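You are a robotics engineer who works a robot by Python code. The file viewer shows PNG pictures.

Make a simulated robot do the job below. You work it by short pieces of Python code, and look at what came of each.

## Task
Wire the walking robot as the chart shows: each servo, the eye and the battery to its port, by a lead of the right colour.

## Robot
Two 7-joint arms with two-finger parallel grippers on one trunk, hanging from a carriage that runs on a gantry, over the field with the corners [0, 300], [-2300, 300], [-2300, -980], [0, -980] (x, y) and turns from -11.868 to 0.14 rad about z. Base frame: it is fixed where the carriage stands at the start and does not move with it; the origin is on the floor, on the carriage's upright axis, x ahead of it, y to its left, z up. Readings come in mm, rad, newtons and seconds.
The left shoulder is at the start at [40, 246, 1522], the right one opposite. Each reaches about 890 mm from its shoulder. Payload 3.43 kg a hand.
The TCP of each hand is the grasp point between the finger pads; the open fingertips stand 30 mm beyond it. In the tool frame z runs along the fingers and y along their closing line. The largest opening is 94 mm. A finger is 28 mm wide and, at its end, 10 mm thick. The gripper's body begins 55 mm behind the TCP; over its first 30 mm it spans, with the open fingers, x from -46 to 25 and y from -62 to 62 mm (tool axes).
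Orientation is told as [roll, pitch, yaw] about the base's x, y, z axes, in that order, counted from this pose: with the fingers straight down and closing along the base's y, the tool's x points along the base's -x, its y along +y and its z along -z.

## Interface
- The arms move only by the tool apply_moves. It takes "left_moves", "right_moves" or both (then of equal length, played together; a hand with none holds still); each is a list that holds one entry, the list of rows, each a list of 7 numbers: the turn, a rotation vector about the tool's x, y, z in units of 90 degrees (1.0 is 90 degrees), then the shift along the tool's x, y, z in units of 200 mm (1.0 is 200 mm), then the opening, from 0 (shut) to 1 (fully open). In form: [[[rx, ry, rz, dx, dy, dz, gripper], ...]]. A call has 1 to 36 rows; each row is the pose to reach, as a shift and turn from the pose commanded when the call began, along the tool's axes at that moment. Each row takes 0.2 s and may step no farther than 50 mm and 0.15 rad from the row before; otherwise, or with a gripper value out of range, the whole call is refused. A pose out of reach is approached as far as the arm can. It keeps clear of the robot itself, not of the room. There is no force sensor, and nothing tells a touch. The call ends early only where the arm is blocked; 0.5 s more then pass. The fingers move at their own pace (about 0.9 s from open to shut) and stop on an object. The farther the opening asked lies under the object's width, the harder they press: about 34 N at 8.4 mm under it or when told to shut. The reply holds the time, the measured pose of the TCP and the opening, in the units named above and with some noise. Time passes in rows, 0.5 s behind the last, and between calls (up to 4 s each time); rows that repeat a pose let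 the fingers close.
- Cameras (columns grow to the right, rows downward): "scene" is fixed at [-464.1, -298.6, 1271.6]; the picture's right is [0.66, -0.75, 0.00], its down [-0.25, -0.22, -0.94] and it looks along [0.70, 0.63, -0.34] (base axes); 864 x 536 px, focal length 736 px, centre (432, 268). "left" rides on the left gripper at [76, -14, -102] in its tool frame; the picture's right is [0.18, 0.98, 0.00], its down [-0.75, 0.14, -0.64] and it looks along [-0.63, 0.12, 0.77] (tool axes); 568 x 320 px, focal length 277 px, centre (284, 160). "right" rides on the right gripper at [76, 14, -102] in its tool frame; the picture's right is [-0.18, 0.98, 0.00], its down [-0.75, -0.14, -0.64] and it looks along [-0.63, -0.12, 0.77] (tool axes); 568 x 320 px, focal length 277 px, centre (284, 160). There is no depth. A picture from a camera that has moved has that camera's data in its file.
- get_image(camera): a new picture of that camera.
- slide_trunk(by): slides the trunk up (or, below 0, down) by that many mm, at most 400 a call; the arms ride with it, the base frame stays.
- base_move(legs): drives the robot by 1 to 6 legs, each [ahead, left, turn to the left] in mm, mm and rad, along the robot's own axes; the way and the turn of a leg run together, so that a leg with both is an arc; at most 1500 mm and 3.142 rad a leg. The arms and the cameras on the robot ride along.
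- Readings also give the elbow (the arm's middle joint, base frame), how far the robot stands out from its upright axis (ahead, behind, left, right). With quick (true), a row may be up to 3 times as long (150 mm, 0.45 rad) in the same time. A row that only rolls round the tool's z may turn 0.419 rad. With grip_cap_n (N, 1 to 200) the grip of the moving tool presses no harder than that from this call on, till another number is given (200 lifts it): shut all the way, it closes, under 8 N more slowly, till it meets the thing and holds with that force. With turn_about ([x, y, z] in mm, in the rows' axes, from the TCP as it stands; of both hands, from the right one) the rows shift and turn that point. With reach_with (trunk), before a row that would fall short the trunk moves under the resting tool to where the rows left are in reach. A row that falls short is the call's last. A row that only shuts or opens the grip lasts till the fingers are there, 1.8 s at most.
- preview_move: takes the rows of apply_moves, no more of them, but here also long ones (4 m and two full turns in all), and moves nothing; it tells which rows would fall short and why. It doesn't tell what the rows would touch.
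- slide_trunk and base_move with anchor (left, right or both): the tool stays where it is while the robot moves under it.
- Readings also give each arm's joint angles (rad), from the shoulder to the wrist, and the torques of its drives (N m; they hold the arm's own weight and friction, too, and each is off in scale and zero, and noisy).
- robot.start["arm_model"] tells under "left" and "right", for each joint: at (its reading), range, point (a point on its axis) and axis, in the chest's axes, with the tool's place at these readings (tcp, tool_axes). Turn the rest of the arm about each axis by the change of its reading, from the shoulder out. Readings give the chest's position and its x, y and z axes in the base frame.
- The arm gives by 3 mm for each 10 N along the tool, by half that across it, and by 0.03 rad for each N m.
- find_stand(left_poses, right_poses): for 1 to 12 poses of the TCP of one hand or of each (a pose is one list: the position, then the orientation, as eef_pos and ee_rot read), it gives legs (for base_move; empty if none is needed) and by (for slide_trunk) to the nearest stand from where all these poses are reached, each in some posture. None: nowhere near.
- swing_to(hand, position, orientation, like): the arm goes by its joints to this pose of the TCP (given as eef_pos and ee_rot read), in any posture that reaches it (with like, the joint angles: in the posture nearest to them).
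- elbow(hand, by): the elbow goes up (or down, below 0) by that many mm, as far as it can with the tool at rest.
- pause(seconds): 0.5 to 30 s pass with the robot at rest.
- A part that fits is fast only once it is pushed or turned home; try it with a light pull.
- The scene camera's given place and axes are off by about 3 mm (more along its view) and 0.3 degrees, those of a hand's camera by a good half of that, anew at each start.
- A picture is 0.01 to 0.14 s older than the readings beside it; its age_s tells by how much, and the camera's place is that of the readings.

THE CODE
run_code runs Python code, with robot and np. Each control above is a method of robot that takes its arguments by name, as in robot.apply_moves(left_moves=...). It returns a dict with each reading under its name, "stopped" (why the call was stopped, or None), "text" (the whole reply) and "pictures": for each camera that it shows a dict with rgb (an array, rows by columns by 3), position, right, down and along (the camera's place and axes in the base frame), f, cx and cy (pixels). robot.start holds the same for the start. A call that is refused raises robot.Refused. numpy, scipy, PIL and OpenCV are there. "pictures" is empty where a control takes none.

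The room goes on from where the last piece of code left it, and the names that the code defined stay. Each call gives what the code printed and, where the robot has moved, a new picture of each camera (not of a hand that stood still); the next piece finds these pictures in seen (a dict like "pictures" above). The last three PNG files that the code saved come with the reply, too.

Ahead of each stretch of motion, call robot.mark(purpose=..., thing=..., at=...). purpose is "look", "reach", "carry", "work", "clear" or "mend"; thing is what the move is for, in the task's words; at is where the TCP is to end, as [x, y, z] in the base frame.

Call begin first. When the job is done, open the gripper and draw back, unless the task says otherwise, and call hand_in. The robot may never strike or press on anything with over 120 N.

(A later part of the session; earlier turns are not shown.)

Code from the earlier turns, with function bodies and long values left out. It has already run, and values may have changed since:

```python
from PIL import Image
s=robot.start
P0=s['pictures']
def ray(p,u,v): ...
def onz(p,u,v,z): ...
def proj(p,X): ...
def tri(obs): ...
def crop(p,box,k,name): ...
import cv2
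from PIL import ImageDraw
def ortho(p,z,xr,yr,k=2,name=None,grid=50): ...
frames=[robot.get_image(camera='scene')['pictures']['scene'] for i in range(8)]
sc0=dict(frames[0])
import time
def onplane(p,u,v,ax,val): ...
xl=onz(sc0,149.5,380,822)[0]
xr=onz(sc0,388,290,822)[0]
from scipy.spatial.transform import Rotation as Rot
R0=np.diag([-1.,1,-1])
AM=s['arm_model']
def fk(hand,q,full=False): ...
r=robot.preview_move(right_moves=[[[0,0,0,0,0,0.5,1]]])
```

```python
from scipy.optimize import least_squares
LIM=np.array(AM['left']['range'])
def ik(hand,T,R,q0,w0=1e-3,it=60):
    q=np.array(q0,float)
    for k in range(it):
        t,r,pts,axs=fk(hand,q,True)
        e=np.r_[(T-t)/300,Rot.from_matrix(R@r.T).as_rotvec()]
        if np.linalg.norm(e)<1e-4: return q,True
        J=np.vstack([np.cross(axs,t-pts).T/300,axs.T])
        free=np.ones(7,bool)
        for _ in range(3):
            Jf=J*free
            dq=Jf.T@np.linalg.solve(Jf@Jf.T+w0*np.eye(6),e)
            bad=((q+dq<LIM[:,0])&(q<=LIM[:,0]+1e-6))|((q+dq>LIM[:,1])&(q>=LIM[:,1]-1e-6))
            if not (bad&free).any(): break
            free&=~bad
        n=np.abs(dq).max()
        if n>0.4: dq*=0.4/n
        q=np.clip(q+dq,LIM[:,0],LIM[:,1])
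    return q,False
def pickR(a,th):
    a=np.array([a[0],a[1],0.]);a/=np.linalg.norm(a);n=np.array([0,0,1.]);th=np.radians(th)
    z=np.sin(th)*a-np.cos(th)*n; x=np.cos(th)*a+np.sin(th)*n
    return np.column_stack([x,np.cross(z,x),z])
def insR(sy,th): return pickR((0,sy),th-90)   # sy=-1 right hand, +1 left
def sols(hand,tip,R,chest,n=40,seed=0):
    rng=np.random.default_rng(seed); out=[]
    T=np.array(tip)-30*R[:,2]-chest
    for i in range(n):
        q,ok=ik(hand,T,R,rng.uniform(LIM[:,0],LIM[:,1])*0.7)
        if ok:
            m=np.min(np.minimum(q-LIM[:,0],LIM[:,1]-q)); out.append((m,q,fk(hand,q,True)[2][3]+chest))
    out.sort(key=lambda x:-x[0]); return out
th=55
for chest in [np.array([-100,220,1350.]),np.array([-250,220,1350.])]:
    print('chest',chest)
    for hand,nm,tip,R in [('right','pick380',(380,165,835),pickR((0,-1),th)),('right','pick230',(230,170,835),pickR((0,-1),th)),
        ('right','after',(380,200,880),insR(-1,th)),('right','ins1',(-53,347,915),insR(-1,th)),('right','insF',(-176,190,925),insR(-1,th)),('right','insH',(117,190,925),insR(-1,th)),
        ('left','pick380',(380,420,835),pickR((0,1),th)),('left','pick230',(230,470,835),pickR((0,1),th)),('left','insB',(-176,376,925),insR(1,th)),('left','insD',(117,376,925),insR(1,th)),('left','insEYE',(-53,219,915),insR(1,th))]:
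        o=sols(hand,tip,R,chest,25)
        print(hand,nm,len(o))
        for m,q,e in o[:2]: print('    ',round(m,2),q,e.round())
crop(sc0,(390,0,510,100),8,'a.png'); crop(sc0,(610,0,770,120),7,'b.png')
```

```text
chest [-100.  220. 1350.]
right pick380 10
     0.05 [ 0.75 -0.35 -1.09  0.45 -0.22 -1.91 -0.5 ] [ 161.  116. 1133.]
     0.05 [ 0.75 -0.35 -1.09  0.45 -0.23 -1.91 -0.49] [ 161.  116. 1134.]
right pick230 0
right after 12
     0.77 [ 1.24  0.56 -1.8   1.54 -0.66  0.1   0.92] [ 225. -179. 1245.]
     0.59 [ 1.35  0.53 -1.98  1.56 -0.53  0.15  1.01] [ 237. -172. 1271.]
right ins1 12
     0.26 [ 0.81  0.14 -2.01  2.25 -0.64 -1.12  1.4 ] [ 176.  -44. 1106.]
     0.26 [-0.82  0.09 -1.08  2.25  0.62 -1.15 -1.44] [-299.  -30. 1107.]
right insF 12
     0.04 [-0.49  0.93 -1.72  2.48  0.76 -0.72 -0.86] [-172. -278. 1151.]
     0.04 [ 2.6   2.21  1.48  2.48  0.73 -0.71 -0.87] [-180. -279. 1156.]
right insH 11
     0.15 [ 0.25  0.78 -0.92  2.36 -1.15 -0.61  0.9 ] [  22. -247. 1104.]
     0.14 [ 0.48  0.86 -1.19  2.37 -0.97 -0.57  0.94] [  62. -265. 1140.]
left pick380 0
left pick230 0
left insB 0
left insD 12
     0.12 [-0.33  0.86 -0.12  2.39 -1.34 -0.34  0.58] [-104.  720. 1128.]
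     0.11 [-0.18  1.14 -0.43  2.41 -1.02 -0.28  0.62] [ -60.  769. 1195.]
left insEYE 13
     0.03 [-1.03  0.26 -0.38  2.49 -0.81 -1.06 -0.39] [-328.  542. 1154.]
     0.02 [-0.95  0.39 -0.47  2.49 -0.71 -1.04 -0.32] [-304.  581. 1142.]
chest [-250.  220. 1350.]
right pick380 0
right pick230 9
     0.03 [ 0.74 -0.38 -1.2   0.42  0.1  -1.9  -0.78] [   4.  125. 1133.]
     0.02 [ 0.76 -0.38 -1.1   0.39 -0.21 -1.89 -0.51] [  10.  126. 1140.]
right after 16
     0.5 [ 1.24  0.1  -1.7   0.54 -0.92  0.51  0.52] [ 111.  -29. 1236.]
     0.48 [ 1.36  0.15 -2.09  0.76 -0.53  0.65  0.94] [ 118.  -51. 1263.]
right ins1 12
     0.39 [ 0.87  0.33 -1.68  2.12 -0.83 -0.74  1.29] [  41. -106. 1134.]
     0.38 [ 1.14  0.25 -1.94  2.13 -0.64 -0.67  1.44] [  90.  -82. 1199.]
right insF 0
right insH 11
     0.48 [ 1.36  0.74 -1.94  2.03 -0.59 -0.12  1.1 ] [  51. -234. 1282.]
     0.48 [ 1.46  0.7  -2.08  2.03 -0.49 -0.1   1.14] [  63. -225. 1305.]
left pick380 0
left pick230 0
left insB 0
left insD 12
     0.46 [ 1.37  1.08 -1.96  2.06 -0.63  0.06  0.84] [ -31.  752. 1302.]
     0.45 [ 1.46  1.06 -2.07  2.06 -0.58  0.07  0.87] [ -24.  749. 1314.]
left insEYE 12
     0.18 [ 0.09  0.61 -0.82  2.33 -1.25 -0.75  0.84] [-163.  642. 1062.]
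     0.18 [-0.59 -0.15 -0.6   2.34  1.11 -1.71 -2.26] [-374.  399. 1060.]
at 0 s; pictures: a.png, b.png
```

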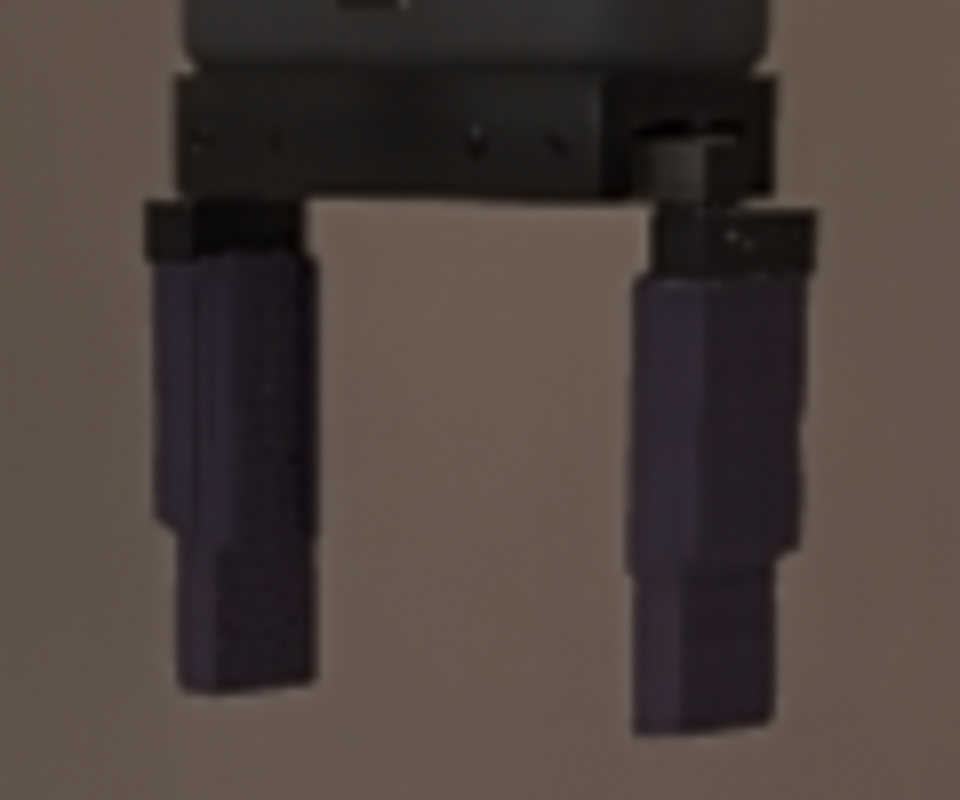

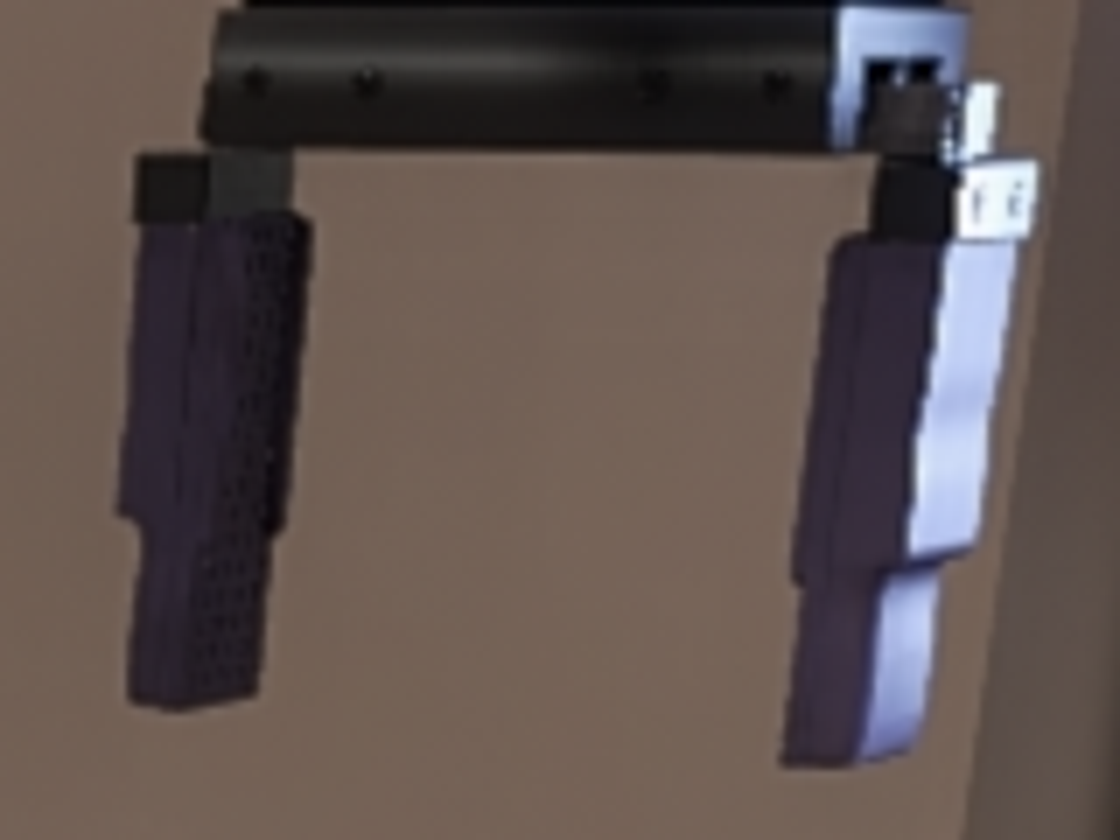

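```python
def bfk(hand,Q):
    m=AM[hand]; N=len(Q); R=np.tile(np.eye(3),(N,1,1)); t=np.zeros((N,3)); pts=[];axs=[]
    for i in range(7):
        a=np.array(m['axis'][i]);a=a/np.linalg.norm(a);p=np.array(m['point'][i])
        pts.append(R@p+t);axs.append(R@a)
        K=np.array([[0,-a[2],a[1]],[a[2],0,-a[0]],[-a[1],a[0],0]]); d=(Q[:,i]-m['at'][i])[:,None,None]
        Ri=np.eye(3)+np.sin(d)*K+(1-np.cos(d))*(K@K)
        t=np.einsum('nij,nj->ni',R,p-Ri@p)+t; R=R@Ri
    return R@np.array(m['tcp'])+t,R@np.array(m['tool_axes']).T,np.stack(pts,1),np.stack(axs,1)
def bik(hand,T,R,Q,it=45,mar=0.0):
    Q=Q.copy(); lo=LIM[:,0]+mar; hi=LIM[:,1]-mar
    for k in range(it):
        t,r,pts,axs=bfk(hand,Q)
        e=np.c_[(T-t)/300,Rot.from_matrix(R@r.transpose(0,2,1)).as_rotvec()]
        J=np.concatenate([np.cross(axs,t[:,None]-pts)/300,axs],2).transpose(0,2,1)
        u=(Q-(lo+hi)/2)/((hi-lo)/2); W=np.clip(1.02-u**4,0.02,1)
        JW=J*W[:,None,:]; A=np.linalg.inv(JW@J.transpose(0,2,1)+1e-4*np.eye(6))
        Pi=JW.transpose(0,2,1)@A
        g=(np.exp(-(Q-lo)/0.25)-np.exp(-(hi-Q)/0.25))*(0.25 if k<it-8 else 0)
        dq=np.einsum('nij,nj->ni',Pi,e-np.einsum('nij,nj->ni',J,g))+g
        n=np.abs(dq).max(1,keepdims=True); Q=np.clip(Q+dq*np.minimum(1,0.5/np.maximum(n,1e-9)),lo,hi)
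    return Q,np.linalg.norm(e,axis=1)<2e-3,pts
def margins(hand,tip,R,chests,n=6,seed=0):
    rng=np.random.default_rng(seed); C=np.repeat(chests,n,0)
    T=np.array(tip)-30*R[:,2]-C
    Q0=np.array([0.3,0.5,0,1.3,0,0,0])+rng.normal(size=(len(C),7))*[0.6,0.4,1.2,0.3,0.4,0.5,1.5]
    Q,ok,pts=bik(hand,T,R,np.clip(Q0,LIM[:,0]+.1,LIM[:,1]-.1))
    m=np.where(ok,np.minimum(Q-LIM[:,0],LIM[:,1]-Q).min(1),-1).reshape(-1,n)
    i=m.argmax(1); idx=np.arange(len(chests))*n+i
    return m.max(1),Q[idx],(pts[:,3]+C)[idx]
WC=np.array([-29.5,283.])
SK={'A':(-84,79),'B':(-146,93),'C':(84,79),'D':(146,93),'E':(-84,-79),'F':(-146,-93),'G':(84,-79),'H':(146,-93),'bat':(0,121),'eye':(0,-124),
 '1':(-24,64),'2':(-24,32),'3':(-24,0),'4':(-24,-32),'EYE':(-24,-64),'BAT':(24,64),'5':(24,32),'6':(24,0),'7':(24,-32),'8':(24,-64)}
SK={k:np.r_[WC+v,901.5 if (k.isdigit() or k in('EYE','BAT')) else 912] for k,v in SK.items()}
th=52
up=np.array([0,0,15.])
poses=[('left','n460',(460,120,835),pickR((0.3,-1),th)),('left','n380',(380,165,835),pickR((0,-1),th)),('left','n230',(230,170,835),pickR((0,-1),th)),('left','white',(162,128,835),pickR((-.6,-.8),th)),
 ('left','f350',(350,465,835),pickR((0,1),th)),('left','f415',(415,330,835),pickR((0,1),th)),
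 ('left','lift',(150,230,1120),pickR((0,-1),th)),('left','liftV',(150,230,1120),insR(1,th)),
 ('left','B',SK['B']+up,insR(1,th)),('left','D',SK['D']+up,insR(1,th)),('left','EYE',SK['EYE']+up,insR(1,th)),('left','BAT',SK['BAT']+up,insR(1,th)),
 ('right','air',(150,200,900),insR(-1,th)),('right','F',SK['F']+up,insR(-1,th)),('right','H',SK['H']+up,insR(-1,th)),('right','1',SK['1']+up,insR(-1,th)),('right','B',SK['B']+up,insR(-1,th)),('right','D',SK['D']+up,insR(-1,th))]
chests=np.array([[x,y,z] for x in(0,-80,-160,-240) for y in (0,70,140) for z in (1380,1440,1500,1560)],float)
t0=time.time()
res=[margins(h,t,R,chests) for h,n,t,R in poses]
print(time.time()-t0)
print(' '*20,' '.join('%6s'%(h[0]+n) for h,n,t,R in poses))
for i,c in enumerate(chests): print('%-20s'%c.astype(int),' '.join('%6.2f'%r[0][i] for r in res))
```

```text
4.509850978851318
                      ln460  ln380  ln230 lwhite  lf350  lf415  llift lliftV     lB     lD   lEYE   lBAT   rair     rF     rH     r1     rB     rD
[   0    0 1380]       0.70   0.46   0.28   0.09   0.22   0.06  -1.00  -1.00   0.58   0.38   0.15   0.33   0.60   0.55   0.49   0.18   0.05   0.10
[   0    0 1440]       0.68   0.46   0.30   0.21   0.13   0.20  -1.00  -1.00   0.71   0.54   0.33   0.49   0.61   0.60   0.63   0.19   0.04   0.11
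[   0    0 1500]       0.67   0.50   0.35   0.10   0.56   0.52   0.11  -1.00   0.76   0.72   0.53   0.68   0.47   0.59   0.60   0.16  -1.00   0.07
[   0    0 1560]       0.39   0.52   0.41   0.39   0.72  -1.00  -1.00   0.14   0.62   0.83   0.71   0.73   0.50   0.53   0.56   0.08  -1.00  -1.00
[   0   70 1380]       0.71   0.52   0.34   0.20   0.00  -1.00  -1.00  -1.00   0.43   0.24   0.10   0.19   0.45   0.52   0.32   0.38   0.27   0.30
[   0   70 1440]       0.66   0.50   0.34   0.17   0.23   0.15  -1.00  -1.00   0.59   0.40   0.28   0.37   0.60   0.64   0.48   0.40   0.27   0.32
[   0   70 1500]       0.68   0.53   0.37   0.28   0.41   0.41   0.03  -1.00   0.74   0.59   0.49   0.56   0.78   0.70   0.66   0.38   0.24   0.31
[   0   70 1560]       0.40   0.53   0.42   0.37   0.66  -1.00   0.17   0.06   0.79   0.81   0.70   0.78   0.72   0.72   0.80   0.33   0.16   0.25
[   0  140 1380]       0.62   0.51   0.38  -1.00  -1.00  -1.00  -1.00  -1.00   0.33   0.14   0.10   0.10   0.32   0.39   0.19   0.57   0.47   0.47
[   0  140 1440]       0.73   0.55   0.39   0.26   0.13   0.13  -1.00  -1.00   0.49   0.30   0.28   0.29   0.50   0.55   0.36   0.60   0.48   0.53
[   0  140 1500]       0.68   0.31   0.41   0.27   0.08   0.33  -1.00  -1.00   0.68   0.50   0.48   0.49   0.70   0.73   0.56   0.59   0.46   0.52
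[   0  140 1560]       0.12   0.56   0.47   0.38   0.59  -1.00   0.15   0.06   0.79   0.71   0.70   0.71   0.90   0.79   0.75   0.54   0.40   0.47
[ -80    0 1380]       0.72   0.54   0.38   0.15   0.27   0.17   0.02  -1.00   0.44   0.48   0.11   0.33   0.59   0.55   0.58   0.20   0.08   0.07
[ -80    0 1440]       0.68   0.54   0.39   0.21   0.46   0.46   0.11  -1.00   0.60   0.63   0.29   0.49   0.58   0.64   0.62   0.21   0.09   0.08
[ -80    0 1500]       0.42   0.53   0.43   0.30   0.67  -1.00   0.23   0.11   0.78   0.82   0.49   0.68   0.55   0.62   0.62   0.18   0.05   0.03
[ -80    0 1560]      -1.00  -1.00   0.49   0.20  -1.00  -1.00   0.23   0.25   0.67   0.76   0.71   0.71   0.43   0.58   0.54   0.10  -1.00  -1.00
[ -80   70 1380]       0.76   0.59   0.44   0.24   0.16   0.12  -1.00  -1.00   0.30   0.33   0.05   0.19   0.57   0.39   0.42   0.41   0.28   0.27
[ -80   70 1440]       0.66   0.55   0.42   0.22   0.32   0.37   0.02  -1.00   0.46   0.49   0.24   0.37   0.73   0.54   0.59   0.42   0.30   0.30
[ -80   70 1500]       0.43   0.57   0.45   0.27   0.57  -1.00   0.15   0.04   0.65   0.69   0.45   0.56   0.73   0.72   0.75   0.39   0.28   0.27
[ -80   70 1560]      -1.00  -1.00   0.49   0.30  -1.00  -1.00   0.31   0.19   0.84   0.89   0.67   0.78   0.67   0.78   0.75   0.34   0.22   0.21
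[ -80  140 1380]       0.76   0.62   0.48   0.33   0.07   0.10  -1.00  -1.00   0.19   0.24   0.05   0.10   0.44   0.25   0.29   0.52   0.48   0.46
[ -80  140 1440]       0.70   0.58   0.47   0.14   0.22   0.30  -1.00  -1.00   0.36   0.41   0.24   0.28   0.60   0.41   0.47   0.62   0.51   0.50
[ -80  140 1500]       0.22   0.57   0.49   0.25   0.50  -1.00   0.11   0.03   0.55   0.61   0.45   0.49   0.79   0.60   0.65   0.60   0.49   0.48
[ -80  140 1560]      -1.00  -1.00   0.51   0.23  -1.00  -1.00   0.27   0.18   0.77   0.80   0.67   0.70   0.83   0.77   0.84   0.55   0.45   0.43
[-160    0 1380]       0.71   0.57   0.47   0.20   0.40   0.41   0.22   0.12   0.37   0.62   0.14   0.38   0.55   0.47   0.59   0.19   0.11   0.05
[-160    0 1440]      -1.00   0.49   0.47   0.18   0.63  -1.00   0.30   0.19   0.53   0.77   0.31   0.54   0.55   0.61   0.61   0.20   0.11   0.02
[-160    0 1500]      -1.00  -1.00   0.51   0.35  -1.00  -1.00   0.41   0.30   0.71   0.79   0.52   0.73   0.48   0.65   0.55   0.17   0.08  -1.00
[-160    0 1560]      -1.00  -1.00   0.48  -1.00  -1.00  -1.00   0.32   0.44   0.80   0.79   0.73   0.95   0.40   0.59   0.51   0.09  -1.00  -1.00
[-160   70 1380]       0.71   0.60   0.53   0.28   0.28   0.38   0.12   0.05   0.22   0.49   0.08   0.25   0.71   0.30   0.56   0.39   0.31   0.27
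[-160   70 1440]      -1.00   0.56   0.51   0.25   0.57  -1.00   0.22   0.13   0.39   0.63   0.28   0.42   0.75   0.46   0.70   0.41   0.33   0.26
[-160   70 1500]      -1.00  -1.00   0.52   0.33  -1.00  -1.00   0.33   0.24   0.58   0.82   0.47   0.62   0.69   0.64   0.77   0.39   0.31   0.22
[-160   70 1560]      -1.00  -1.00   0.54  -1.00  -1.00  -1.00   0.46   0.38   0.79   0.87   0.69   0.84   0.61   0.80   0.71   0.33   0.26   0.13
[-160  140 1380]       0.60   0.64   0.60   0.36   0.19  -1.00   0.08   0.04   0.11   0.39   0.08   0.18   0.60   0.16   0.44   0.54   0.50   0.45
[-160  140 1440]      -1.00   0.55   0.57   0.16   0.49  -1.00   0.17   0.12   0.29   0.56   0.28   0.36   0.75   0.34   0.59   0.61   0.53   0.47
[-160  140 1500]      -1.00  -1.00   0.54   0.23  -1.00  -1.00   0.31   0.23   0.48   0.73   0.48   0.56   0.82   0.53   0.78   0.58   0.51   0.43
[-160  140 1560]      -1.00  -1.00   0.55  -1.00  -1.00  -1.00   0.44   0.37   0.69   0.87   0.69   0.77   0.78   0.74   0.88   0.54   0.47   0.37
[-240    0 1380]      -1.00  -1.00   0.54   0.20   0.54  -1.00   0.46   0.38   0.36   0.59   0.23   0.50   0.52   0.45   0.58   0.17   0.11  -1.00
[-240    0 1440]      -1.00  -1.00   0.30   0.26  -1.00  -1.00   0.50   0.41   0.07   0.51   0.41   0.68   0.45   0.57   0.52   0.17   0.12  -1.00
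[-240    0 1500]      -1.00  -1.00   0.53  -1.00  -1.00  -1.00   0.50   0.53   0.70   0.82   0.62   0.85   0.40   0.66   0.51   0.14   0.08  -1.00
[-240    0 1560]      -1.00  -1.00  -1.00  -1.00  -1.00  -1.00   0.44   0.65   0.91   0.85   0.81   0.98   0.25   0.61   0.42   0.04  -1.00  -1.00
[-240   70 1380]      -1.00  -1.00   0.52   0.14   0.51  -1.00   0.36   0.32   0.21   0.53   0.18   0.38   0.59   0.28   0.58   0.34   0.31   0.23
[-240   70 1440]      -1.00  -1.00   0.57   0.29  -1.00  -1.00   0.46   0.39   0.09   0.54   0.37   0.56   0.51   0.44   0.52   0.34   0.33   0.20
[-240   70 1500]      -1.00  -1.00   0.56  -1.00  -1.00  -1.00   0.48   0.48   0.57   0.76   0.57   0.73   0.60   0.63   0.70   0.36   0.31   0.12
[-240   70 1560]      -1.00  -1.00  -1.00  -1.00  -1.00  -1.00   0.41   0.55   0.78   0.77   0.78   0.91   0.48   0.78   0.61   0.30   0.26  -1.00
[-240  140 1380]      -1.00  -1.00   0.62   0.33   0.45  -1.00   0.34   0.30   0.10   0.52   0.18   0.30   0.57   0.15   0.58   0.37   0.52   0.44
[-240  140 1440]      -1.00  -1.00   0.58   0.27  -1.00  -1.00   0.42   0.37   0.28   0.72   0.37   0.48   0.79   0.33   0.76   0.58   0.54   0.42
[-240  140 1500]      -1.00  -1.00   0.26  -1.00  -1.00  -1.00   0.53   0.47   0.47   0.78   0.57   0.64   0.77   0.52   0.77   0.54   0.50   0.36
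[-240  140 1560]      -1.00  -1.00  -1.00  -1.00  -1.00  -1.00   0.62   0.59   0.69   0.83   0.76   0.87   0.68   0.73   0.80   0.51   0.47   0.27
at 0 s; pictures: none, as the robot has not moved
```

```python
poses=[('right','f456',(456,369,835),pickR((0.3,1),th)),('right','f415',(415,330,835),pickR((0,1),th)),('right','f380',(380,420,835),pickR((0,1),th)),('right','f350',(350,465,835),pickR((0,1),th)),('right','f230',(230,470,835),pickR((0,1),th)),
 ('right','lift',(250,230,1100),insR(-1,th)),('left','air',(250,280,880),insR(1,th)),
 ('left','liftA',(250,120,1080),insR(1,th)),('left','liftB',(330,200,1080),insR(1,th)),('left','liftC',(250,30,1000),insR(1,th)),('left','liftD',(330,200,1130),pickR((0,-1),70)),('left','liftE',(200,100,1130),pickR((0,-1),70)),
 ('right','airA',(250,70,880),insR(-1,th)),('right','airB',(330,150,880),insR(-1,th)),
 ('left','B',SK['B']+up,insR(1,th)),('left','EYE',SK['EYE']+up,insR(1,th)),('right','F',SK['F']+up,insR(-1,th)),('right','B',SK['B']+up,insR(-1,th))]
chests=np.array([[x,y,z] for x in(0,-60) for y in (0,70,140,210,280) for z in (1380,1440,1500,1560)],float)
res=[margins(h,t,R,chests,10) for h,n,t,R in poses]
print(' '*20,' '.join('%6s'%(h[0]+n) for h,n,t,R in poses))
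for i,c in enumerate(chests): print('%-20s'%c.astype(int),' '.join('%6.2f'%r[0][i] for r in res))
```

```text
rf456  rf415  rf380  rf350  rf230  rlift   lair lliftA lliftB lliftC lliftD lliftE  rairA  rairB     lB   lEYE     rF     rB
[   0    0 1380]      -1.00   0.04  -1.00  -1.00  -1.00   0.39   0.52  -1.00   0.19   0.11   0.33  -1.00   0.55   0.70   0.58   0.15   0.55   0.05
[   0    0 1440]      -1.00  -1.00  -1.00  -1.00  -1.00   0.41   0.70   0.03   0.29   0.26   0.44   0.05   0.69   0.60   0.70   0.33   0.60   0.04
[   0    0 1500]      -1.00  -1.00  -1.00  -1.00  -1.00   0.47   0.89   0.17   0.41   0.43   0.47   0.21   0.87   0.59   0.75   0.53   0.59  -1.00
[   0    0 1560]      -1.00  -1.00  -1.00  -1.00  -1.00   0.50   1.00   0.34   0.56   0.60   0.43   0.28   0.78   0.48   0.75   0.74   0.53  -1.00
[   0   70 1380]       0.20   0.33   0.05  -1.00   0.05   0.29   0.44  -1.00   0.15   0.20   0.25  -1.00   0.45   0.72   0.43   0.10   0.52   0.27
[   0   70 1440]      -1.00   0.17  -1.00  -1.00  -1.00   0.37   0.63   0.05   0.25   0.34   0.36   0.03   0.64   0.70   0.59   0.28   0.63   0.27
[   0   70 1500]      -1.00  -1.00  -1.00  -1.00  -1.00   0.48   0.81   0.19   0.38   0.50   0.49   0.19   0.82   0.78   0.76   0.49   0.75   0.24
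[   0   70 1560]      -1.00  -1.00  -1.00  -1.00  -1.00   0.59   0.74   0.36   0.53   0.65   0.50   0.33   0.78   0.66   0.64   0.71   0.71   0.16
[   0  140 1380]       0.44   0.55   0.32   0.21   0.29   0.12   0.40   0.02   0.16   0.33   0.22  -1.00   0.40   0.63   0.33   0.10   0.39   0.47
[   0  140 1440]       0.32   0.43   0.18   0.05   0.20   0.21   0.59   0.12   0.26   0.46   0.34   0.07   0.60   0.80   0.50   0.29   0.56   0.48
[   0  140 1500]      -1.00   0.17  -1.00  -1.00   0.03   0.33   0.79   0.26   0.38   0.61   0.46   0.22   0.79   0.87   0.68   0.48   0.73   0.46
[   0  140 1560]      -1.00  -1.00  -1.00  -1.00  -1.00   0.47   0.94   0.42   0.54   0.78   0.50   0.37   0.95   0.82   0.77   0.70   0.76   0.40
[   0  210 1380]       0.64   0.67   0.54   0.44   0.49  -1.00   0.40   0.15   0.22   0.49   0.23   0.02   0.40   0.59   0.27   0.15   0.31   0.55
[   0  210 1440]       0.54   0.62   0.43   0.33   0.42   0.08   0.60   0.25   0.32   0.60   0.34   0.14   0.59   0.72   0.44   0.33   0.47   0.67
[   0  210 1500]       0.35   0.45   0.24   0.12   0.31   0.21   0.79   0.37   0.44   0.63   0.47   0.29   0.78   0.83   0.63   0.53   0.65   0.65
[   0  210 1560]      -1.00  -1.00  -1.00  -1.00  -1.00   0.36   1.01   0.52   0.58   0.63   0.58   0.44   1.01   0.99   0.76   0.74   0.75   0.60
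[   0  280 1380]       0.71   0.63   0.65   0.63   0.62  -1.00   0.46   0.31   0.33   0.39   0.29   0.16   0.44   0.58   0.26   0.25   0.26   0.47
[   0  280 1440]       0.71   0.63   0.61   0.54   0.57   0.01   0.62   0.40   0.42   0.43   0.40   0.27   0.62   0.75   0.43   0.42   0.43   0.63
[   0  280 1500]       0.56   0.60   0.48   0.40   0.51   0.14   0.83   0.53   0.54   0.44   0.52   0.41   0.82   0.94   0.62   0.61   0.62   0.76
[   0  280 1560]      -1.00  -1.00  -1.00  -1.00   0.36   0.30   0.94   0.65   0.67   0.42   0.65   0.53   1.02   0.93   0.79   0.82   0.79   0.78
[ -60    0 1380]      -1.00  -1.00  -1.00  -1.00  -1.00   0.45   0.65   0.09   0.39   0.26   0.50   0.04   0.66   0.65   0.47   0.11   0.59   0.07
[ -60    0 1440]      -1.00  -1.00  -1.00  -1.00  -1.00   0.46   0.81   0.19   0.47   0.40   0.57   0.17   0.83   0.60   0.62   0.29   0.64   0.08
[ -60    0 1500]      -1.00  -1.00  -1.00  -1.00  -1.00   0.48   0.65   0.32   0.50   0.56   0.57   0.32   0.71   0.48   0.70   0.49   0.62   0.03
[ -60    0 1560]      -1.00  -1.00  -1.00  -1.00  -1.00   0.48   0.99   0.47   0.71   0.72   0.53   0.39   0.73   0.37   0.83   0.71   0.57  -1.00
[ -60   70 1380]      -1.00   0.18  -1.00  -1.00  -1.00   0.43   0.57   0.11   0.35   0.34   0.43   0.03   0.58   0.60   0.33   0.06   0.41   0.28
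[ -60   70 1440]      -1.00  -1.00  -1.00  -1.00  -1.00   0.50   0.74   0.21   0.44   0.47   0.54   0.16   0.75   0.79   0.49   0.25   0.57   0.30
[ -60   70 1500]      -1.00  -1.00  -1.00  -1.00  -1.00   0.58   0.80   0.34   0.54   0.62   0.63   0.31   0.81   0.69   0.67   0.45   0.69   0.28
[ -60   70 1560]      -1.00  -1.00  -1.00  -1.00  -1.00   0.68   0.91   0.49   0.66   0.77   0.47   0.41   0.88   0.58   0.79   0.67   0.76   0.21
[ -60  140 1380]       0.33   0.43   0.20   0.09   0.25   0.27   0.54   0.18   0.36   0.46   0.40   0.06   0.54   0.78   0.22   0.05   0.28   0.48
[ -60  140 1440]      -1.00   0.24  -1.00  -1.00   0.15   0.35   0.70   0.27   0.44   0.58   0.51   0.19   0.70   0.87   0.39   0.25   0.44   0.50
[ -60  140 1500]      -1.00  -1.00  -1.00  -1.00  -1.00   0.46   0.90   0.40   0.55   0.73   0.62   0.33   0.90   0.87   0.58   0.45   0.63   0.49
[ -60  140 1560]      -1.00  -1.00  -1.00  -1.00  -1.00   0.60   0.81   0.55   0.58   0.73   0.63   0.49   0.79   0.72   0.79   0.67   0.83   0.44
[ -60  210 1380]       0.54   0.63   0.45   0.36   0.47   0.15   0.54   0.29   0.41   0.61   0.41   0.15   0.53   0.73   0.16   0.10   0.19   0.52
[ -60  210 1440]       0.40   0.49   0.30   0.21   0.38   0.24   0.69   0.38   0.50   0.63   0.52   0.27   0.69   0.86   0.34   0.29   0.36   0.67
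[ -60  210 1500]      -1.00  -1.00  -1.00  -1.00   0.25   0.35   0.88   0.51   0.60   0.62   0.63   0.40   0.82   0.91   0.53   0.49   0.55   0.69
[ -60  210 1560]      -1.00  -1.00  -1.00  -1.00  -1.00   0.50   0.94   0.63   0.73   0.59   0.66   0.55   0.92   0.89   0.74   0.71   0.76   0.64
[ -60  280 1380]       0.72   0.66   0.64   0.57   0.65   0.08   0.58   0.45   0.51   0.42   0.47   0.28   0.57   0.72   0.15   0.20   0.15   0.37
[ -60  280 1440]       0.60   0.64   0.52   0.45   0.58   0.17   0.75   0.54   0.59   0.43   0.56   0.38   0.73   0.84   0.32   0.38   0.32   0.52
[ -60  280 1500]       0.30   0.41   0.29   0.23   0.46   0.29   0.93   0.64   0.69   0.42   0.67   0.50   0.93   0.92   0.52   0.57   0.52   0.70
[ -60  280 1560]      -1.00  -1.00  -1.00  -1.00   0.26   0.44   0.89   0.69   0.80   0.39   0.70   0.60   0.98   0.94   0.73   0.78   0.73   0.83
at 0 s; pictures: none, as the robot has not moved
```

```python
th=55
poses=[('left','f456',(456,369,835),pickR((0.3,1),th)),('left','f415',(415,330,835),pickR((0,1),th)),('left','f380',(380,420,835),pickR((0,1),th)),('left','f320',(320,470,835),pickR((0,1),th)),('left','f230',(230,470,835),pickR((0,1),th)),('left','fw',(292,298,835),pickR((.6,.8),th)),
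 ('left','pre380',(380,390,930),pickR((0,1),th)),('left','pre230',(230,440,930),pickR((0,1),th)),
 ('left','mid',(320,330,1020),pickR((0,1),10)),('left','lift',(280,160,1080),insR(1,th)),
 ('right','air',(280,110,880),insR(-1,60)),
 ('left','2',SK['2']+up,insR(1,th)),('left','EYE',SK['EYE']+up,insR(1,th)),('left','EYEh',SK['EYE']+6*up,insR(1,th)),('right','F',SK['F']+up,insR(-1,60)),('right','B',SK['B']+up,insR(-1,60)),('right','D',SK['D']+up,insR(-1,60))]
chests=np.array([[x,y,z] for x in(0,-40,-80) for y in (0,40,80,120) for z in (1470,1520,1560)],float)
res=[margins(h,t,R,chests,14) for h,n,t,R in poses]
print(' '*20,' '.join('%6s'%(h[0]+n) for h,n,t,R in poses))
for i,c in enumerate(chests): print('%-20s'%c.astype(int),' '.join('%6.2f'%r[0][i] for r in res))
i=[k for k,c in enumerate(chests) if tuple(c)==(0,40,1520)][0]
for (h,n,t,R),r in zip(poses,res): print(h,n,r[1][i],r[2][i].round())
```

```text
lf456  lf415  lf380  lf320  lf230    lfw lpre380 lpre230   lmid  llift   rair     l2   lEYE  lEYEh     rF     rB     rD
[   0    0 1470]       0.55   0.31   0.36   0.38   0.34   0.27   0.07   0.10   0.24   0.16   0.71   0.52   0.40   0.17   0.52  -1.00   0.01
[   0    0 1520]       0.69   0.53   0.62   0.59   0.48   0.39   0.18   0.19   0.30   0.28   0.66   0.68   0.57   0.32   0.50  -1.00  -1.00
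[   0    0 1560]       0.18  -1.00   0.53   0.71   0.65   0.56   0.28   0.26   0.35   0.39   0.61   0.83   0.71   0.45   0.47  -1.00  -1.00
[   0   40 1470]       0.48   0.33   0.29   0.31   0.26   0.22   0.01   0.01   0.24   0.16   0.81   0.46   0.37   0.13   0.63   0.07   0.15
[   0   40 1520]       0.62   0.48   0.55   0.50   0.39   0.35   0.13   0.11   0.29   0.28   0.78   0.63   0.54   0.29   0.61   0.02   0.12
[   0   40 1560]      -1.00  -1.00   0.52   0.68   0.58   0.51   0.23   0.20   0.34   0.38   0.72   0.75   0.69   0.42   0.58  -1.00   0.07
[   0   80 1470]       0.46   0.29   0.23   0.24   0.19   0.18  -1.00   0.00   0.25   0.16   0.79   0.41   0.36   0.12   0.64   0.20   0.27
[   0   80 1520]       0.56   0.37   0.54   0.42   0.31   0.31   0.08   0.04   0.28   0.28   0.88   0.58   0.53   0.28   0.72   0.17   0.25
[   0   80 1560]      -1.00  -1.00   0.46   0.59   0.48   0.53   0.19   0.13   0.32   0.39   0.80   0.72   0.67   0.41   0.69   0.12   0.22
[   0  120 1470]       0.44   0.27   0.20   0.19   0.13   0.15  -1.00  -1.00   0.26   0.19   0.70   0.38   0.36   0.12   0.65   0.33   0.39
[   0  120 1520]       0.45  -1.00   0.47   0.39   0.26   0.29   0.04   0.00   0.28   0.31   0.90   0.55   0.53   0.28   0.74   0.30   0.38
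[   0  120 1560]      -1.00  -1.00   0.32   0.59   0.40   0.45   0.16   0.08   0.30   0.41   0.91   0.70   0.68   0.41   0.75   0.26   0.34
[ -40    0 1470]       0.65   0.48   0.46   0.43   0.35   0.32   0.11   0.11   0.25   0.27   0.68   0.49   0.37   0.13   0.54  -1.00  -1.00
[ -40    0 1520]       0.49   0.17   0.61   0.64   0.51   0.48   0.22   0.20   0.31   0.39   0.63   0.66   0.54   0.29   0.53  -1.00  -1.00
[ -40    0 1560]      -1.00  -1.00  -1.00   0.65   0.69   0.61   0.37   0.28   0.36   0.49   0.57   0.80   0.69   0.42   0.50  -1.00  -1.00
[ -40   40 1470]       0.60   0.41   0.38   0.34   0.28   0.28   0.05   0.03   0.26   0.26   0.74   0.43   0.34   0.10   0.65   0.10   0.13
[ -40   40 1520]       0.43  -1.00   0.58   0.53   0.42   0.43   0.18   0.13   0.30   0.38   0.74   0.60   0.51   0.26   0.64   0.06   0.10
[ -40   40 1560]      -1.00  -1.00  -1.00   0.64   0.62   0.62   0.31   0.22   0.34   0.48   0.68   0.74   0.66   0.39   0.61   0.00   0.05
[ -40   80 1470]       0.54   0.37   0.33   0.27   0.21   0.24   0.01   0.00   0.27   0.27   0.80   0.39   0.33   0.09   0.67   0.22   0.25
[ -40   80 1520]       0.25  -1.00   0.54   0.45   0.34   0.39   0.13   0.06   0.30   0.39   0.80   0.55   0.50   0.25   0.75   0.20   0.24
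[ -40   80 1560]      -1.00  -1.00  -1.00   0.60   0.48   0.50   0.28   0.15   0.33   0.49   0.77   0.70   0.65   0.38   0.72   0.16   0.20
[ -40  120 1470]       0.48   0.34   0.37   0.22   0.15   0.21  -1.00  -1.00   0.28   0.29   0.82   0.35   0.33   0.09   0.60   0.34   0.37
[ -40  120 1520]      -1.00  -1.00   0.49   0.44   0.28   0.35   0.10   0.00   0.30   0.41   0.72   0.52   0.50   0.25   0.75   0.33   0.35
[ -40  120 1560]      -1.00  -1.00  -1.00   0.55   0.47   0.49   0.31   0.10   0.32   0.51   0.87   0.67   0.65   0.38   0.82   0.30   0.33
[ -80    0 1470]       0.66   0.49   0.52   0.49   0.37   0.39   0.16   0.12   0.27   0.39   0.64   0.48   0.36   0.12   0.55  -1.00  -1.00
[ -80    0 1520]      -1.00  -1.00   0.35   0.68   0.59   0.56   0.30   0.21   0.32   0.50   0.58   0.64   0.53   0.28   0.55  -1.00  -1.00
[ -80    0 1560]      -1.00  -1.00  -1.00   0.32   0.72   0.69   0.49   0.30   0.37   0.59   0.51   0.79   0.67   0.41   0.52  -1.00  -1.00
[ -80   40 1470]       0.61   0.42   0.56   0.42   0.30   0.34   0.11   0.04   0.27   0.38   0.75   0.42   0.33   0.09   0.67   0.12   0.11
[ -80   40 1520]      -1.00  -1.00   0.30   0.58   0.46   0.54   0.24   0.15   0.31   0.49   0.69   0.59   0.50   0.25   0.66   0.09   0.08
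[ -80   40 1560]      -1.00  -1.00  -1.00   0.36   0.68   0.59   0.49   0.24   0.35   0.58   0.62   0.73   0.65   0.38   0.63   0.04   0.02
[ -80   80 1470]       0.50  -1.00   0.48   0.35   0.23   0.29   0.06  -1.00   0.28   0.39   0.83   0.37   0.31   0.07   0.62   0.24   0.23
[ -80   80 1520]      -1.00  -1.00  -1.00   0.60   0.40   0.49   0.20   0.09   0.31   0.50   0.79   0.54   0.49   0.23   0.76   0.23   0.22
[ -80   80 1560]      -1.00  -1.00  -1.00   0.33   0.53   0.56   0.43   0.18   0.34   0.59   0.72   0.69   0.64   0.37   0.75   0.19   0.18
[ -80  120 1470]       0.38  -1.00   0.42   0.29   0.18   0.27   0.03  -1.00   0.29   0.41   0.79   0.34   0.32   0.07   0.54   0.36   0.35
[ -80  120 1520]      -1.00  -1.00  -1.00   0.56   0.34   0.49   0.24   0.03   0.31   0.52   0.89   0.51   0.49   0.23   0.69   0.35   0.34
[ -80  120 1560]      -1.00  -1.00  -1.00   0.14   0.59   0.46   0.39   0.13   0.33   0.60   0.82   0.66   0.64   0.37   0.82   0.32   0.31
left f456 [ 0.47  0.21 -1.38  0.71  0.4  -1.38 -1.08] [ 197.  328. 1221.]
left f415 [ 0.53  0.08 -1.23  0.55 -0.34 -1.53 -0.3 ] [ 222.  284. 1232.]
left f380 [ 0.52  0.3  -1.27  0.73 -0.82 -1.46  0.15] [ 214.  358. 1237.]
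left f320 [ 0.39  0.5  -1.23  0.99 -0.85 -1.5   0.22] [ 169.  423. 1237.]
left f230 [ 0.19  0.62 -1.17  1.24 -0.78 -1.62  0.25] [ 107.  459. 1235.]
left fw [ 0.5   0.35 -1.83  1.24 -0.74 -1.66  0.21] [ 189.  375. 1227.]
left pre380 [ 0.36  0.53 -1.16  1.38  0.03 -1.88 -0.7 ] [ 159.  433. 1237.]
left pre230 [ 0.11  0.81 -1.22  1.73  0.03 -1.89 -0.46] [  79.  512. 1269.]
left mid [ 1.39  0.84 -2.11  2.05 -1.18 -0.48  1.2 ] [ 279.  521. 1460.]
left lift [ 0.42  1.07 -1.    2.24 -0.95 -0.26  0.73] [ 131.  571. 1358.]
right air [ 0.49  0.37 -1.45  1.49 -0.59 -0.49  0.49] [ 197. -301. 1233.]
left 2 [-0.1   1.32 -1.76  1.89  0.25  0.06 -0.11] [  23.  607. 1408.]
left EYE [-0.11  1.16 -1.75  1.97  0.27 -0.19 -0.15] [  17.  584. 1357.]
left EYEh [-0.14  1.32 -1.77  2.22  0.32 -0.26 -0.24] [  18.  607. 1408.]
right F [-0.45  0.21 -1.75  1.53  0.68 -0.68 -0.56] [-113. -248. 1219.]
right B [-0.44 -0.38 -1.81  0.83  0.53 -0.67 -0.32] [ -95.  -53. 1248.]
right D [ 0.15 -0.28 -1.47  1.12 -0.24 -0.87  0.16] [  90.  -82. 1207.]
at 0 s; pictures: none, as the robot has not moved
```

```python
from scipy.spatial.transform import Slerp
from scipy.ndimage import gaussian_filter1d
def e2R(e): return Rot.from_euler('xyz',e).as_matrix()@R0
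def R2e(R): return Rot.from_matrix(R@R0.T).as_euler('xyz')
def rv(R): return Rot.from_matrix(R).as_rotvec()
def rotv(v): return Rot.from_rotvec(v).as_matrix()
r=robot.get_image(camera='left'); print(r.keys()); print(r['text'])
CHEST=np.array([0,0,1522.])
ZT=822.
def env_d(P):
    P=np.atleast_2d(P)
    def box(lo,hi): return np.linalg.norm(np.maximum(0,np.maximum(np.array(lo)-P,P-np.array(hi))),axis=1)
    t=np.clip(((P[:,1]-515)*150+(P[:,2]-822)*265)/(150**2+265**2),0,1)
    ch=np.sqrt((P[:,1]-515-150*t)**2+(P[:,2]-822-265*t)**2+np.maximum(0,np.maximum(-85-P[:,0],P[:,0]-342))**2)
    return dict(wallx=503-P[:,0],wally=706-P[:,1],sill=box((415,-900,1050),(520,70,1115)),chart=ch,table=box((-900,82,790),(503,706,822)),walker=box((-195,140,822),(135,420,915)))
def arm_spheres(hand,q,chest=None):
    chest=CHEST if chest is None else chest
    T,R,pts,_=fk(hand,q,True); S=[]
    for a,b,r,n in [(pts[1],pts[3],58,5),(pts[3],pts[4],50,5),(pts[4],pts[5],45,2),(pts[5],T-100*R[:,2],45,3)]:
        for u in np.linspace(0,1,n): S.append(np.r_[a+(b-a)*u+chest,r])
    for v,r in [((-10,28,-75),36),((-10,-28,-75),36),((80,0,-112),34),((0,0,-20),22),((0,0,12),18)]: S.append(np.r_[T+R@v+chest,r])
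    return np.array(S)
def clear(hand,qs,chest=None):
    out={}
    for q in qs:
        S=arm_spheres(hand,q,chest)
        for k,v in env_d(S[:,:3]).items(): out[k]=min(out.get(k,1e9),round((v-S[:,3]).min()))
    return out
def best_q(hand,p,R,q0,chest=None):
    chest=CHEST if chest is None else chest
    Q,ok,_=bik(hand,(np.array(p)-chest)[None],R,np.array(q0,float)[None],it=80); return Q[0],ok[0]
def pick_tcp(corner,R):  # corner = lowest finger corner (tool [-14,0,30])
    return np.array(corner,float)-R@np.array([-14,0,30.])
RL=pickR((0,1),55)
gL=pick_tcp((381,416,823),RL); preL=gL-85*RL[:,2]+[0,0,12]
qL,ok=best_q('left',preL,RL,[0.45,0.4,-1.2,1.2,-0.3,-1.7,-0.3]); print(preL,qL,ok, best_q('left',gL,RL,qL))
q0=np.array(s['left_joint angles']); qs=[q0+(qL-q0)*u for u in np.linspace(0,1,21)]
print(clear('left',qs)); print(np.array([fk('left',q)[0]+CHEST for q in qs[::2]]).round())
RR=insR(-1,60); preR=np.array([250,-20,930.])
qR,ok=best_q('right',preR,RR,[0.49,0.37,-1.45,1.49,-0.59,-0.49,0.49]); print(qR,ok)
q0=np.array(s['right_joint angles']); qs=[q0+(qR-q0)*u for u in np.linspace(0,1,21)]
print(clear('right',qs)); print(np.array([fk('right',q)[0]+CHEST for q in qs[::2]]).round())
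```

```text
dict_keys(['stopped', 'text', 'taken', 'pictures'])
taken
[381.   329.83 912.43] [ 0.36  0.46 -1.12  1.21 -0.16 -1.78 -0.53] True (array([ 0.4 ,  0.44, -1.19,  0.9 , -0.16, -1.5 , -0.49]), np.True_)
{'wallx': 58, 'wally': 63, 'sill': 68, 'chart': 12, 'table': 53, 'walker': 162}
[[ 335.  387. 1185.]
 [ 371.  445. 1169.]
 [ 388.  502. 1146.]
 [ 388.  548. 1113.]
 [ 378.  575. 1070.]
 [ 365.  579. 1021.]
 [ 354.  558.  973.]
 [ 349.  518.  934.]
 [ 353.  462.  909.]
 [ 364.  398.  901.]
 [ 381.  330.  912.]]
[ 0.45  0.62 -1.45  1.74 -0.57 -0.5   0.48] True
{'wallx': 65, 'wally': 520, 'sill': 4, 'chart': 442, 'table': 119, 'walker': 163}
[[ 318.   40. 1194.]
 [ 295.   77. 1181.]
 [ 280.  108. 1173.]
 [ 275.  130. 1166.]
 [ 276.  143. 1154.]
 [ 283.  145. 1136.]
 [ 291.  135. 1109.]
 [ 295.  114. 1073.]
 [ 292.   80. 1028.]
 [ 278.   36.  979.]
 [ 250.  -20.  930.]]
at 0 s; pictures: none, as the robot has not moved
```

```python
CMD={h:[np.array(s[h+'_eef_pos'],float),R0.copy(),1.0] for h in('left','right')}
def dense(start,wps,n=60):
    P=[start[0]];Rs=[start[1]];G=[start[2]]
    for p,R,g in wps:
        p0,Ra,g0=P[-1],Rs[-1],G[-1]; g=g0 if g is None else g/94.
        w=rv(R@Ra.T); L=max(np.linalg.norm(p-p0)/50,np.linalg.norm(w)/0.15,0.05); m=max(2,int(L*12))
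        for u in np.arange(1,m+1)/m: P.append(p0+(p-p0)*u);Rs.append(rotv(w*u)@Ra);G.append(g0+(g-g0)*u)
    return np.array(P),np.array(Rs),np.array(G)
def plan(start,wps,v=40,w=0.125,rnd=8,n=None,ease=True):
    P,Rs,G=dense(start,[(np.array(p,float),R,g) for p,R,g in wps])
    Q=Rot.from_matrix(Rs).as_quat()
    for i in range(1,len(Q)):
        if Q[i]@Q[i-1]<0: Q[i]*=-1
    X=np.c_[P,Q,G]
    if rnd and len(wps)>1:
        k=min(len(X)-1,int(4*rnd)); Y=np.vstack([2*X[0]-X[k:0:-1],X,2*X[-1]-X[-2:-k-2:-1]])
        X2=gaussian_filter1d(Y,rnd,axis=0,mode='nearest')[k:k+len(X)]; X2[0]=X[0];X2[-1]=X[-1]; X=X2
    Rr=Rot.from_quat(X[:,3:7])
    ds=np.maximum(np.linalg.norm(np.diff(X[:,:3],axis=0),axis=1)/v,(Rr[1:]*Rr[:-1].inv()).magnitude()/w)+1e-6
    S=np.r_[0,np.cumsum(ds)]
    if n is None: n=max(2,int(np.ceil(S[-1]+(2 if ease else 0))))
    vel=np.ones(n)
    if ease and n>=5: vel[0]=.4;vel[1]=.8;vel[-1]=.3;vel[-2]=.65;vel[-3]=.9
    u=np.cumsum(vel)/vel.sum()*S[-1]
    Xi=np.stack([np.interp(u,S,X[:,j]) for j in range(8)],1)
    return [(x[:3],Rot.from_quat(x[3:7]).as_matrix(),float(np.clip(x[7],0,1))) for x in Xi]
def rows(c,seq): return [[*(rv(c[1].T@R)/(np.pi/2)).tolist(),*(c[1].T@(p-c[0])/200).tolist(),g] for p,R,g in seq]
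def preview(hand,seq):
    return robot.preview_move(**{hand+'_moves':[rows(CMD[hand],seq)]})['text']
def follow(hand,seq,q,chest=None):
    chest=CHEST if chest is None else chest
    qs=[];oks=[]
    for p,R,g in seq:
        Q,ok,_=bik(hand,(p-chest)[None],R,np.array(q,float)[None],it=11); q=Q[0]; qs.append(q); oks.append(ok[0])
    return np.array(qs),np.array(oks)
seqL=plan(CMD['left'],[(preL,RL,34)]); print(len(seqL),preview('left',seqL))
qs,oks=follow('left',seqL,s['left_joint angles']); print(qs,oks,clear('left',qs))
print(preview('left',seqL+plan(seqL[-1],[(gL,RL,None)])))
preR=np.array([200,-20,930.])
seqR=plan(CMD['right'],[(preR,RR,40)]); print(len(seqR),preview('right',seqR))
qs,oks=follow('right',seqR,s['right_joint angles']); print(qs,oks,clear('right',qs))
```

```text
17 left hand would fall short: row 6, 7, 8, 9, 10, 11, 12, 13, 14, 15, 16, 17 (row 6: joint 1, 2 at its end (1 is at the shoulder); short by 16.0 mm and 0.105 rad; another posture of the arm reaches the last pose; with reach_with the robot looks for a place from which the rows are in reach)
[[-0.78  2.1   0.24  2.2  -0.9  -0.02  2.43]
 [-0.87  2.2   0.27  2.17 -0.86 -0.02  2.41]
 [-0.98  2.32  0.29  2.12 -0.83 -0.01  2.39]
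 [-1.07  2.43  0.31  2.07 -0.82  0.    2.36]
 [-1.15  2.54  0.32  2.01 -0.82  0.01  2.33]
 [-1.15  2.57  0.36  1.96 -0.87  0.01  2.28]
 [-1.15  2.57  0.41  1.91 -0.93 -0.    2.22]
 [-1.15  2.57  0.44  1.86 -0.98 -0.02  2.16]
 [-1.15  2.57  0.46  1.83 -1.03 -0.04  2.11]
 [-1.15  2.57  0.48  1.79 -1.08 -0.07  2.06]
 [-1.15  2.57  0.5   1.76 -1.12 -0.1   2.01]
 [-1.15  2.57  0.51  1.74 -1.16 -0.14  1.97]
 [-1.15  2.57  0.51  1.73 -1.2  -0.18  1.94]
 [-1.15  2.57  0.51  1.71 -1.24 -0.22  1.91]
 [-1.15  2.57  0.51  1.71 -1.28 -0.26  1.9 ]
 [-1.15  2.57  0.51  1.7  -1.31 -0.3   1.89]
 [-1.15  2.57  0.51  1.7  -1.32 -0.31  1.89]] [ True  True  True  True  True False False False False False False False False False False False False] {'wallx': -50, 'wally': 113, 'sill': 229, 'chart': 240, 'table': 257, 'walker': 261}
left hand would fall short: row 6, 7, 8, 9, 10, 11, 12, 13, 14, 15, 16, 17, 18, 19, 20, 21, 22 (row 6: joint 1, 2 at its end (1 is at the shoulder); short by 16.0 mm and 0.105 rad; another posture of the arm reaches the last pose; with reach_with the robot looks for a place from which the rows are in reach)
16 right hand would fall short: row 6, 7, 8, 9, 10, 11, 12, 13, 14, 15, 16 (row 6: joint 2, 3, 7 at its end (1 is at the shoulder); short by 11.0 mm and 0.052 rad; another posture of the arm reaches the last pose; with reach_with the robot looks for a place from which the rows are in reach)
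[[ 1.99 -0.13 -2.17  2.01 -0.81  0.11 -2.7 ]
 [ 1.96 -0.13 -2.2   2.04 -0.79  0.03 -2.77]
 [ 1.97 -0.17 -2.28  2.07 -0.69 -0.06 -2.85]
 [ 2.01 -0.26 -2.39  2.1  -0.52 -0.14 -2.91]
 [ 2.   -0.31 -2.47  2.11 -0.42 -0.23 -3.  ]
 [ 2.02 -0.4  -2.57  2.12 -0.24 -0.31 -3.  ]
 [ 1.99 -0.4  -2.57  2.12 -0.15 -0.38 -3.  ]
 [ 1.97 -0.4  -2.57  2.12 -0.02 -0.42 -3.  ]
 [ 1.97 -0.4  -2.57  2.12  0.13 -0.43 -3.  ]
 [ 1.97 -0.4  -2.57  2.11  0.28 -0.4  -3.  ]
 [ 1.97 -0.4  -2.57  2.1   0.4  -0.34 -3.  ]
 [ 1.97 -0.4  -2.57  2.09  0.49 -0.25 -3.  ]
 [ 1.96 -0.4  -2.57  2.07  0.57 -0.16 -3.  ]
 [ 1.95 -0.4  -2.57  2.04  0.64 -0.07 -3.  ]
 [ 1.94 -0.4  -2.57  2.01  0.68 -0.01 -3.  ]
 [ 1.94 -0.4  -2.57  2.    0.7   0.02 -3.  ]] [ True  True  True  True  True False False False False False False False False False False False] {'wallx': 90, 'wally': 486, 'sill': 98, 'chart': 449, 'table': 251, 'walker': 201}
at 0 s; pictures: scene
```

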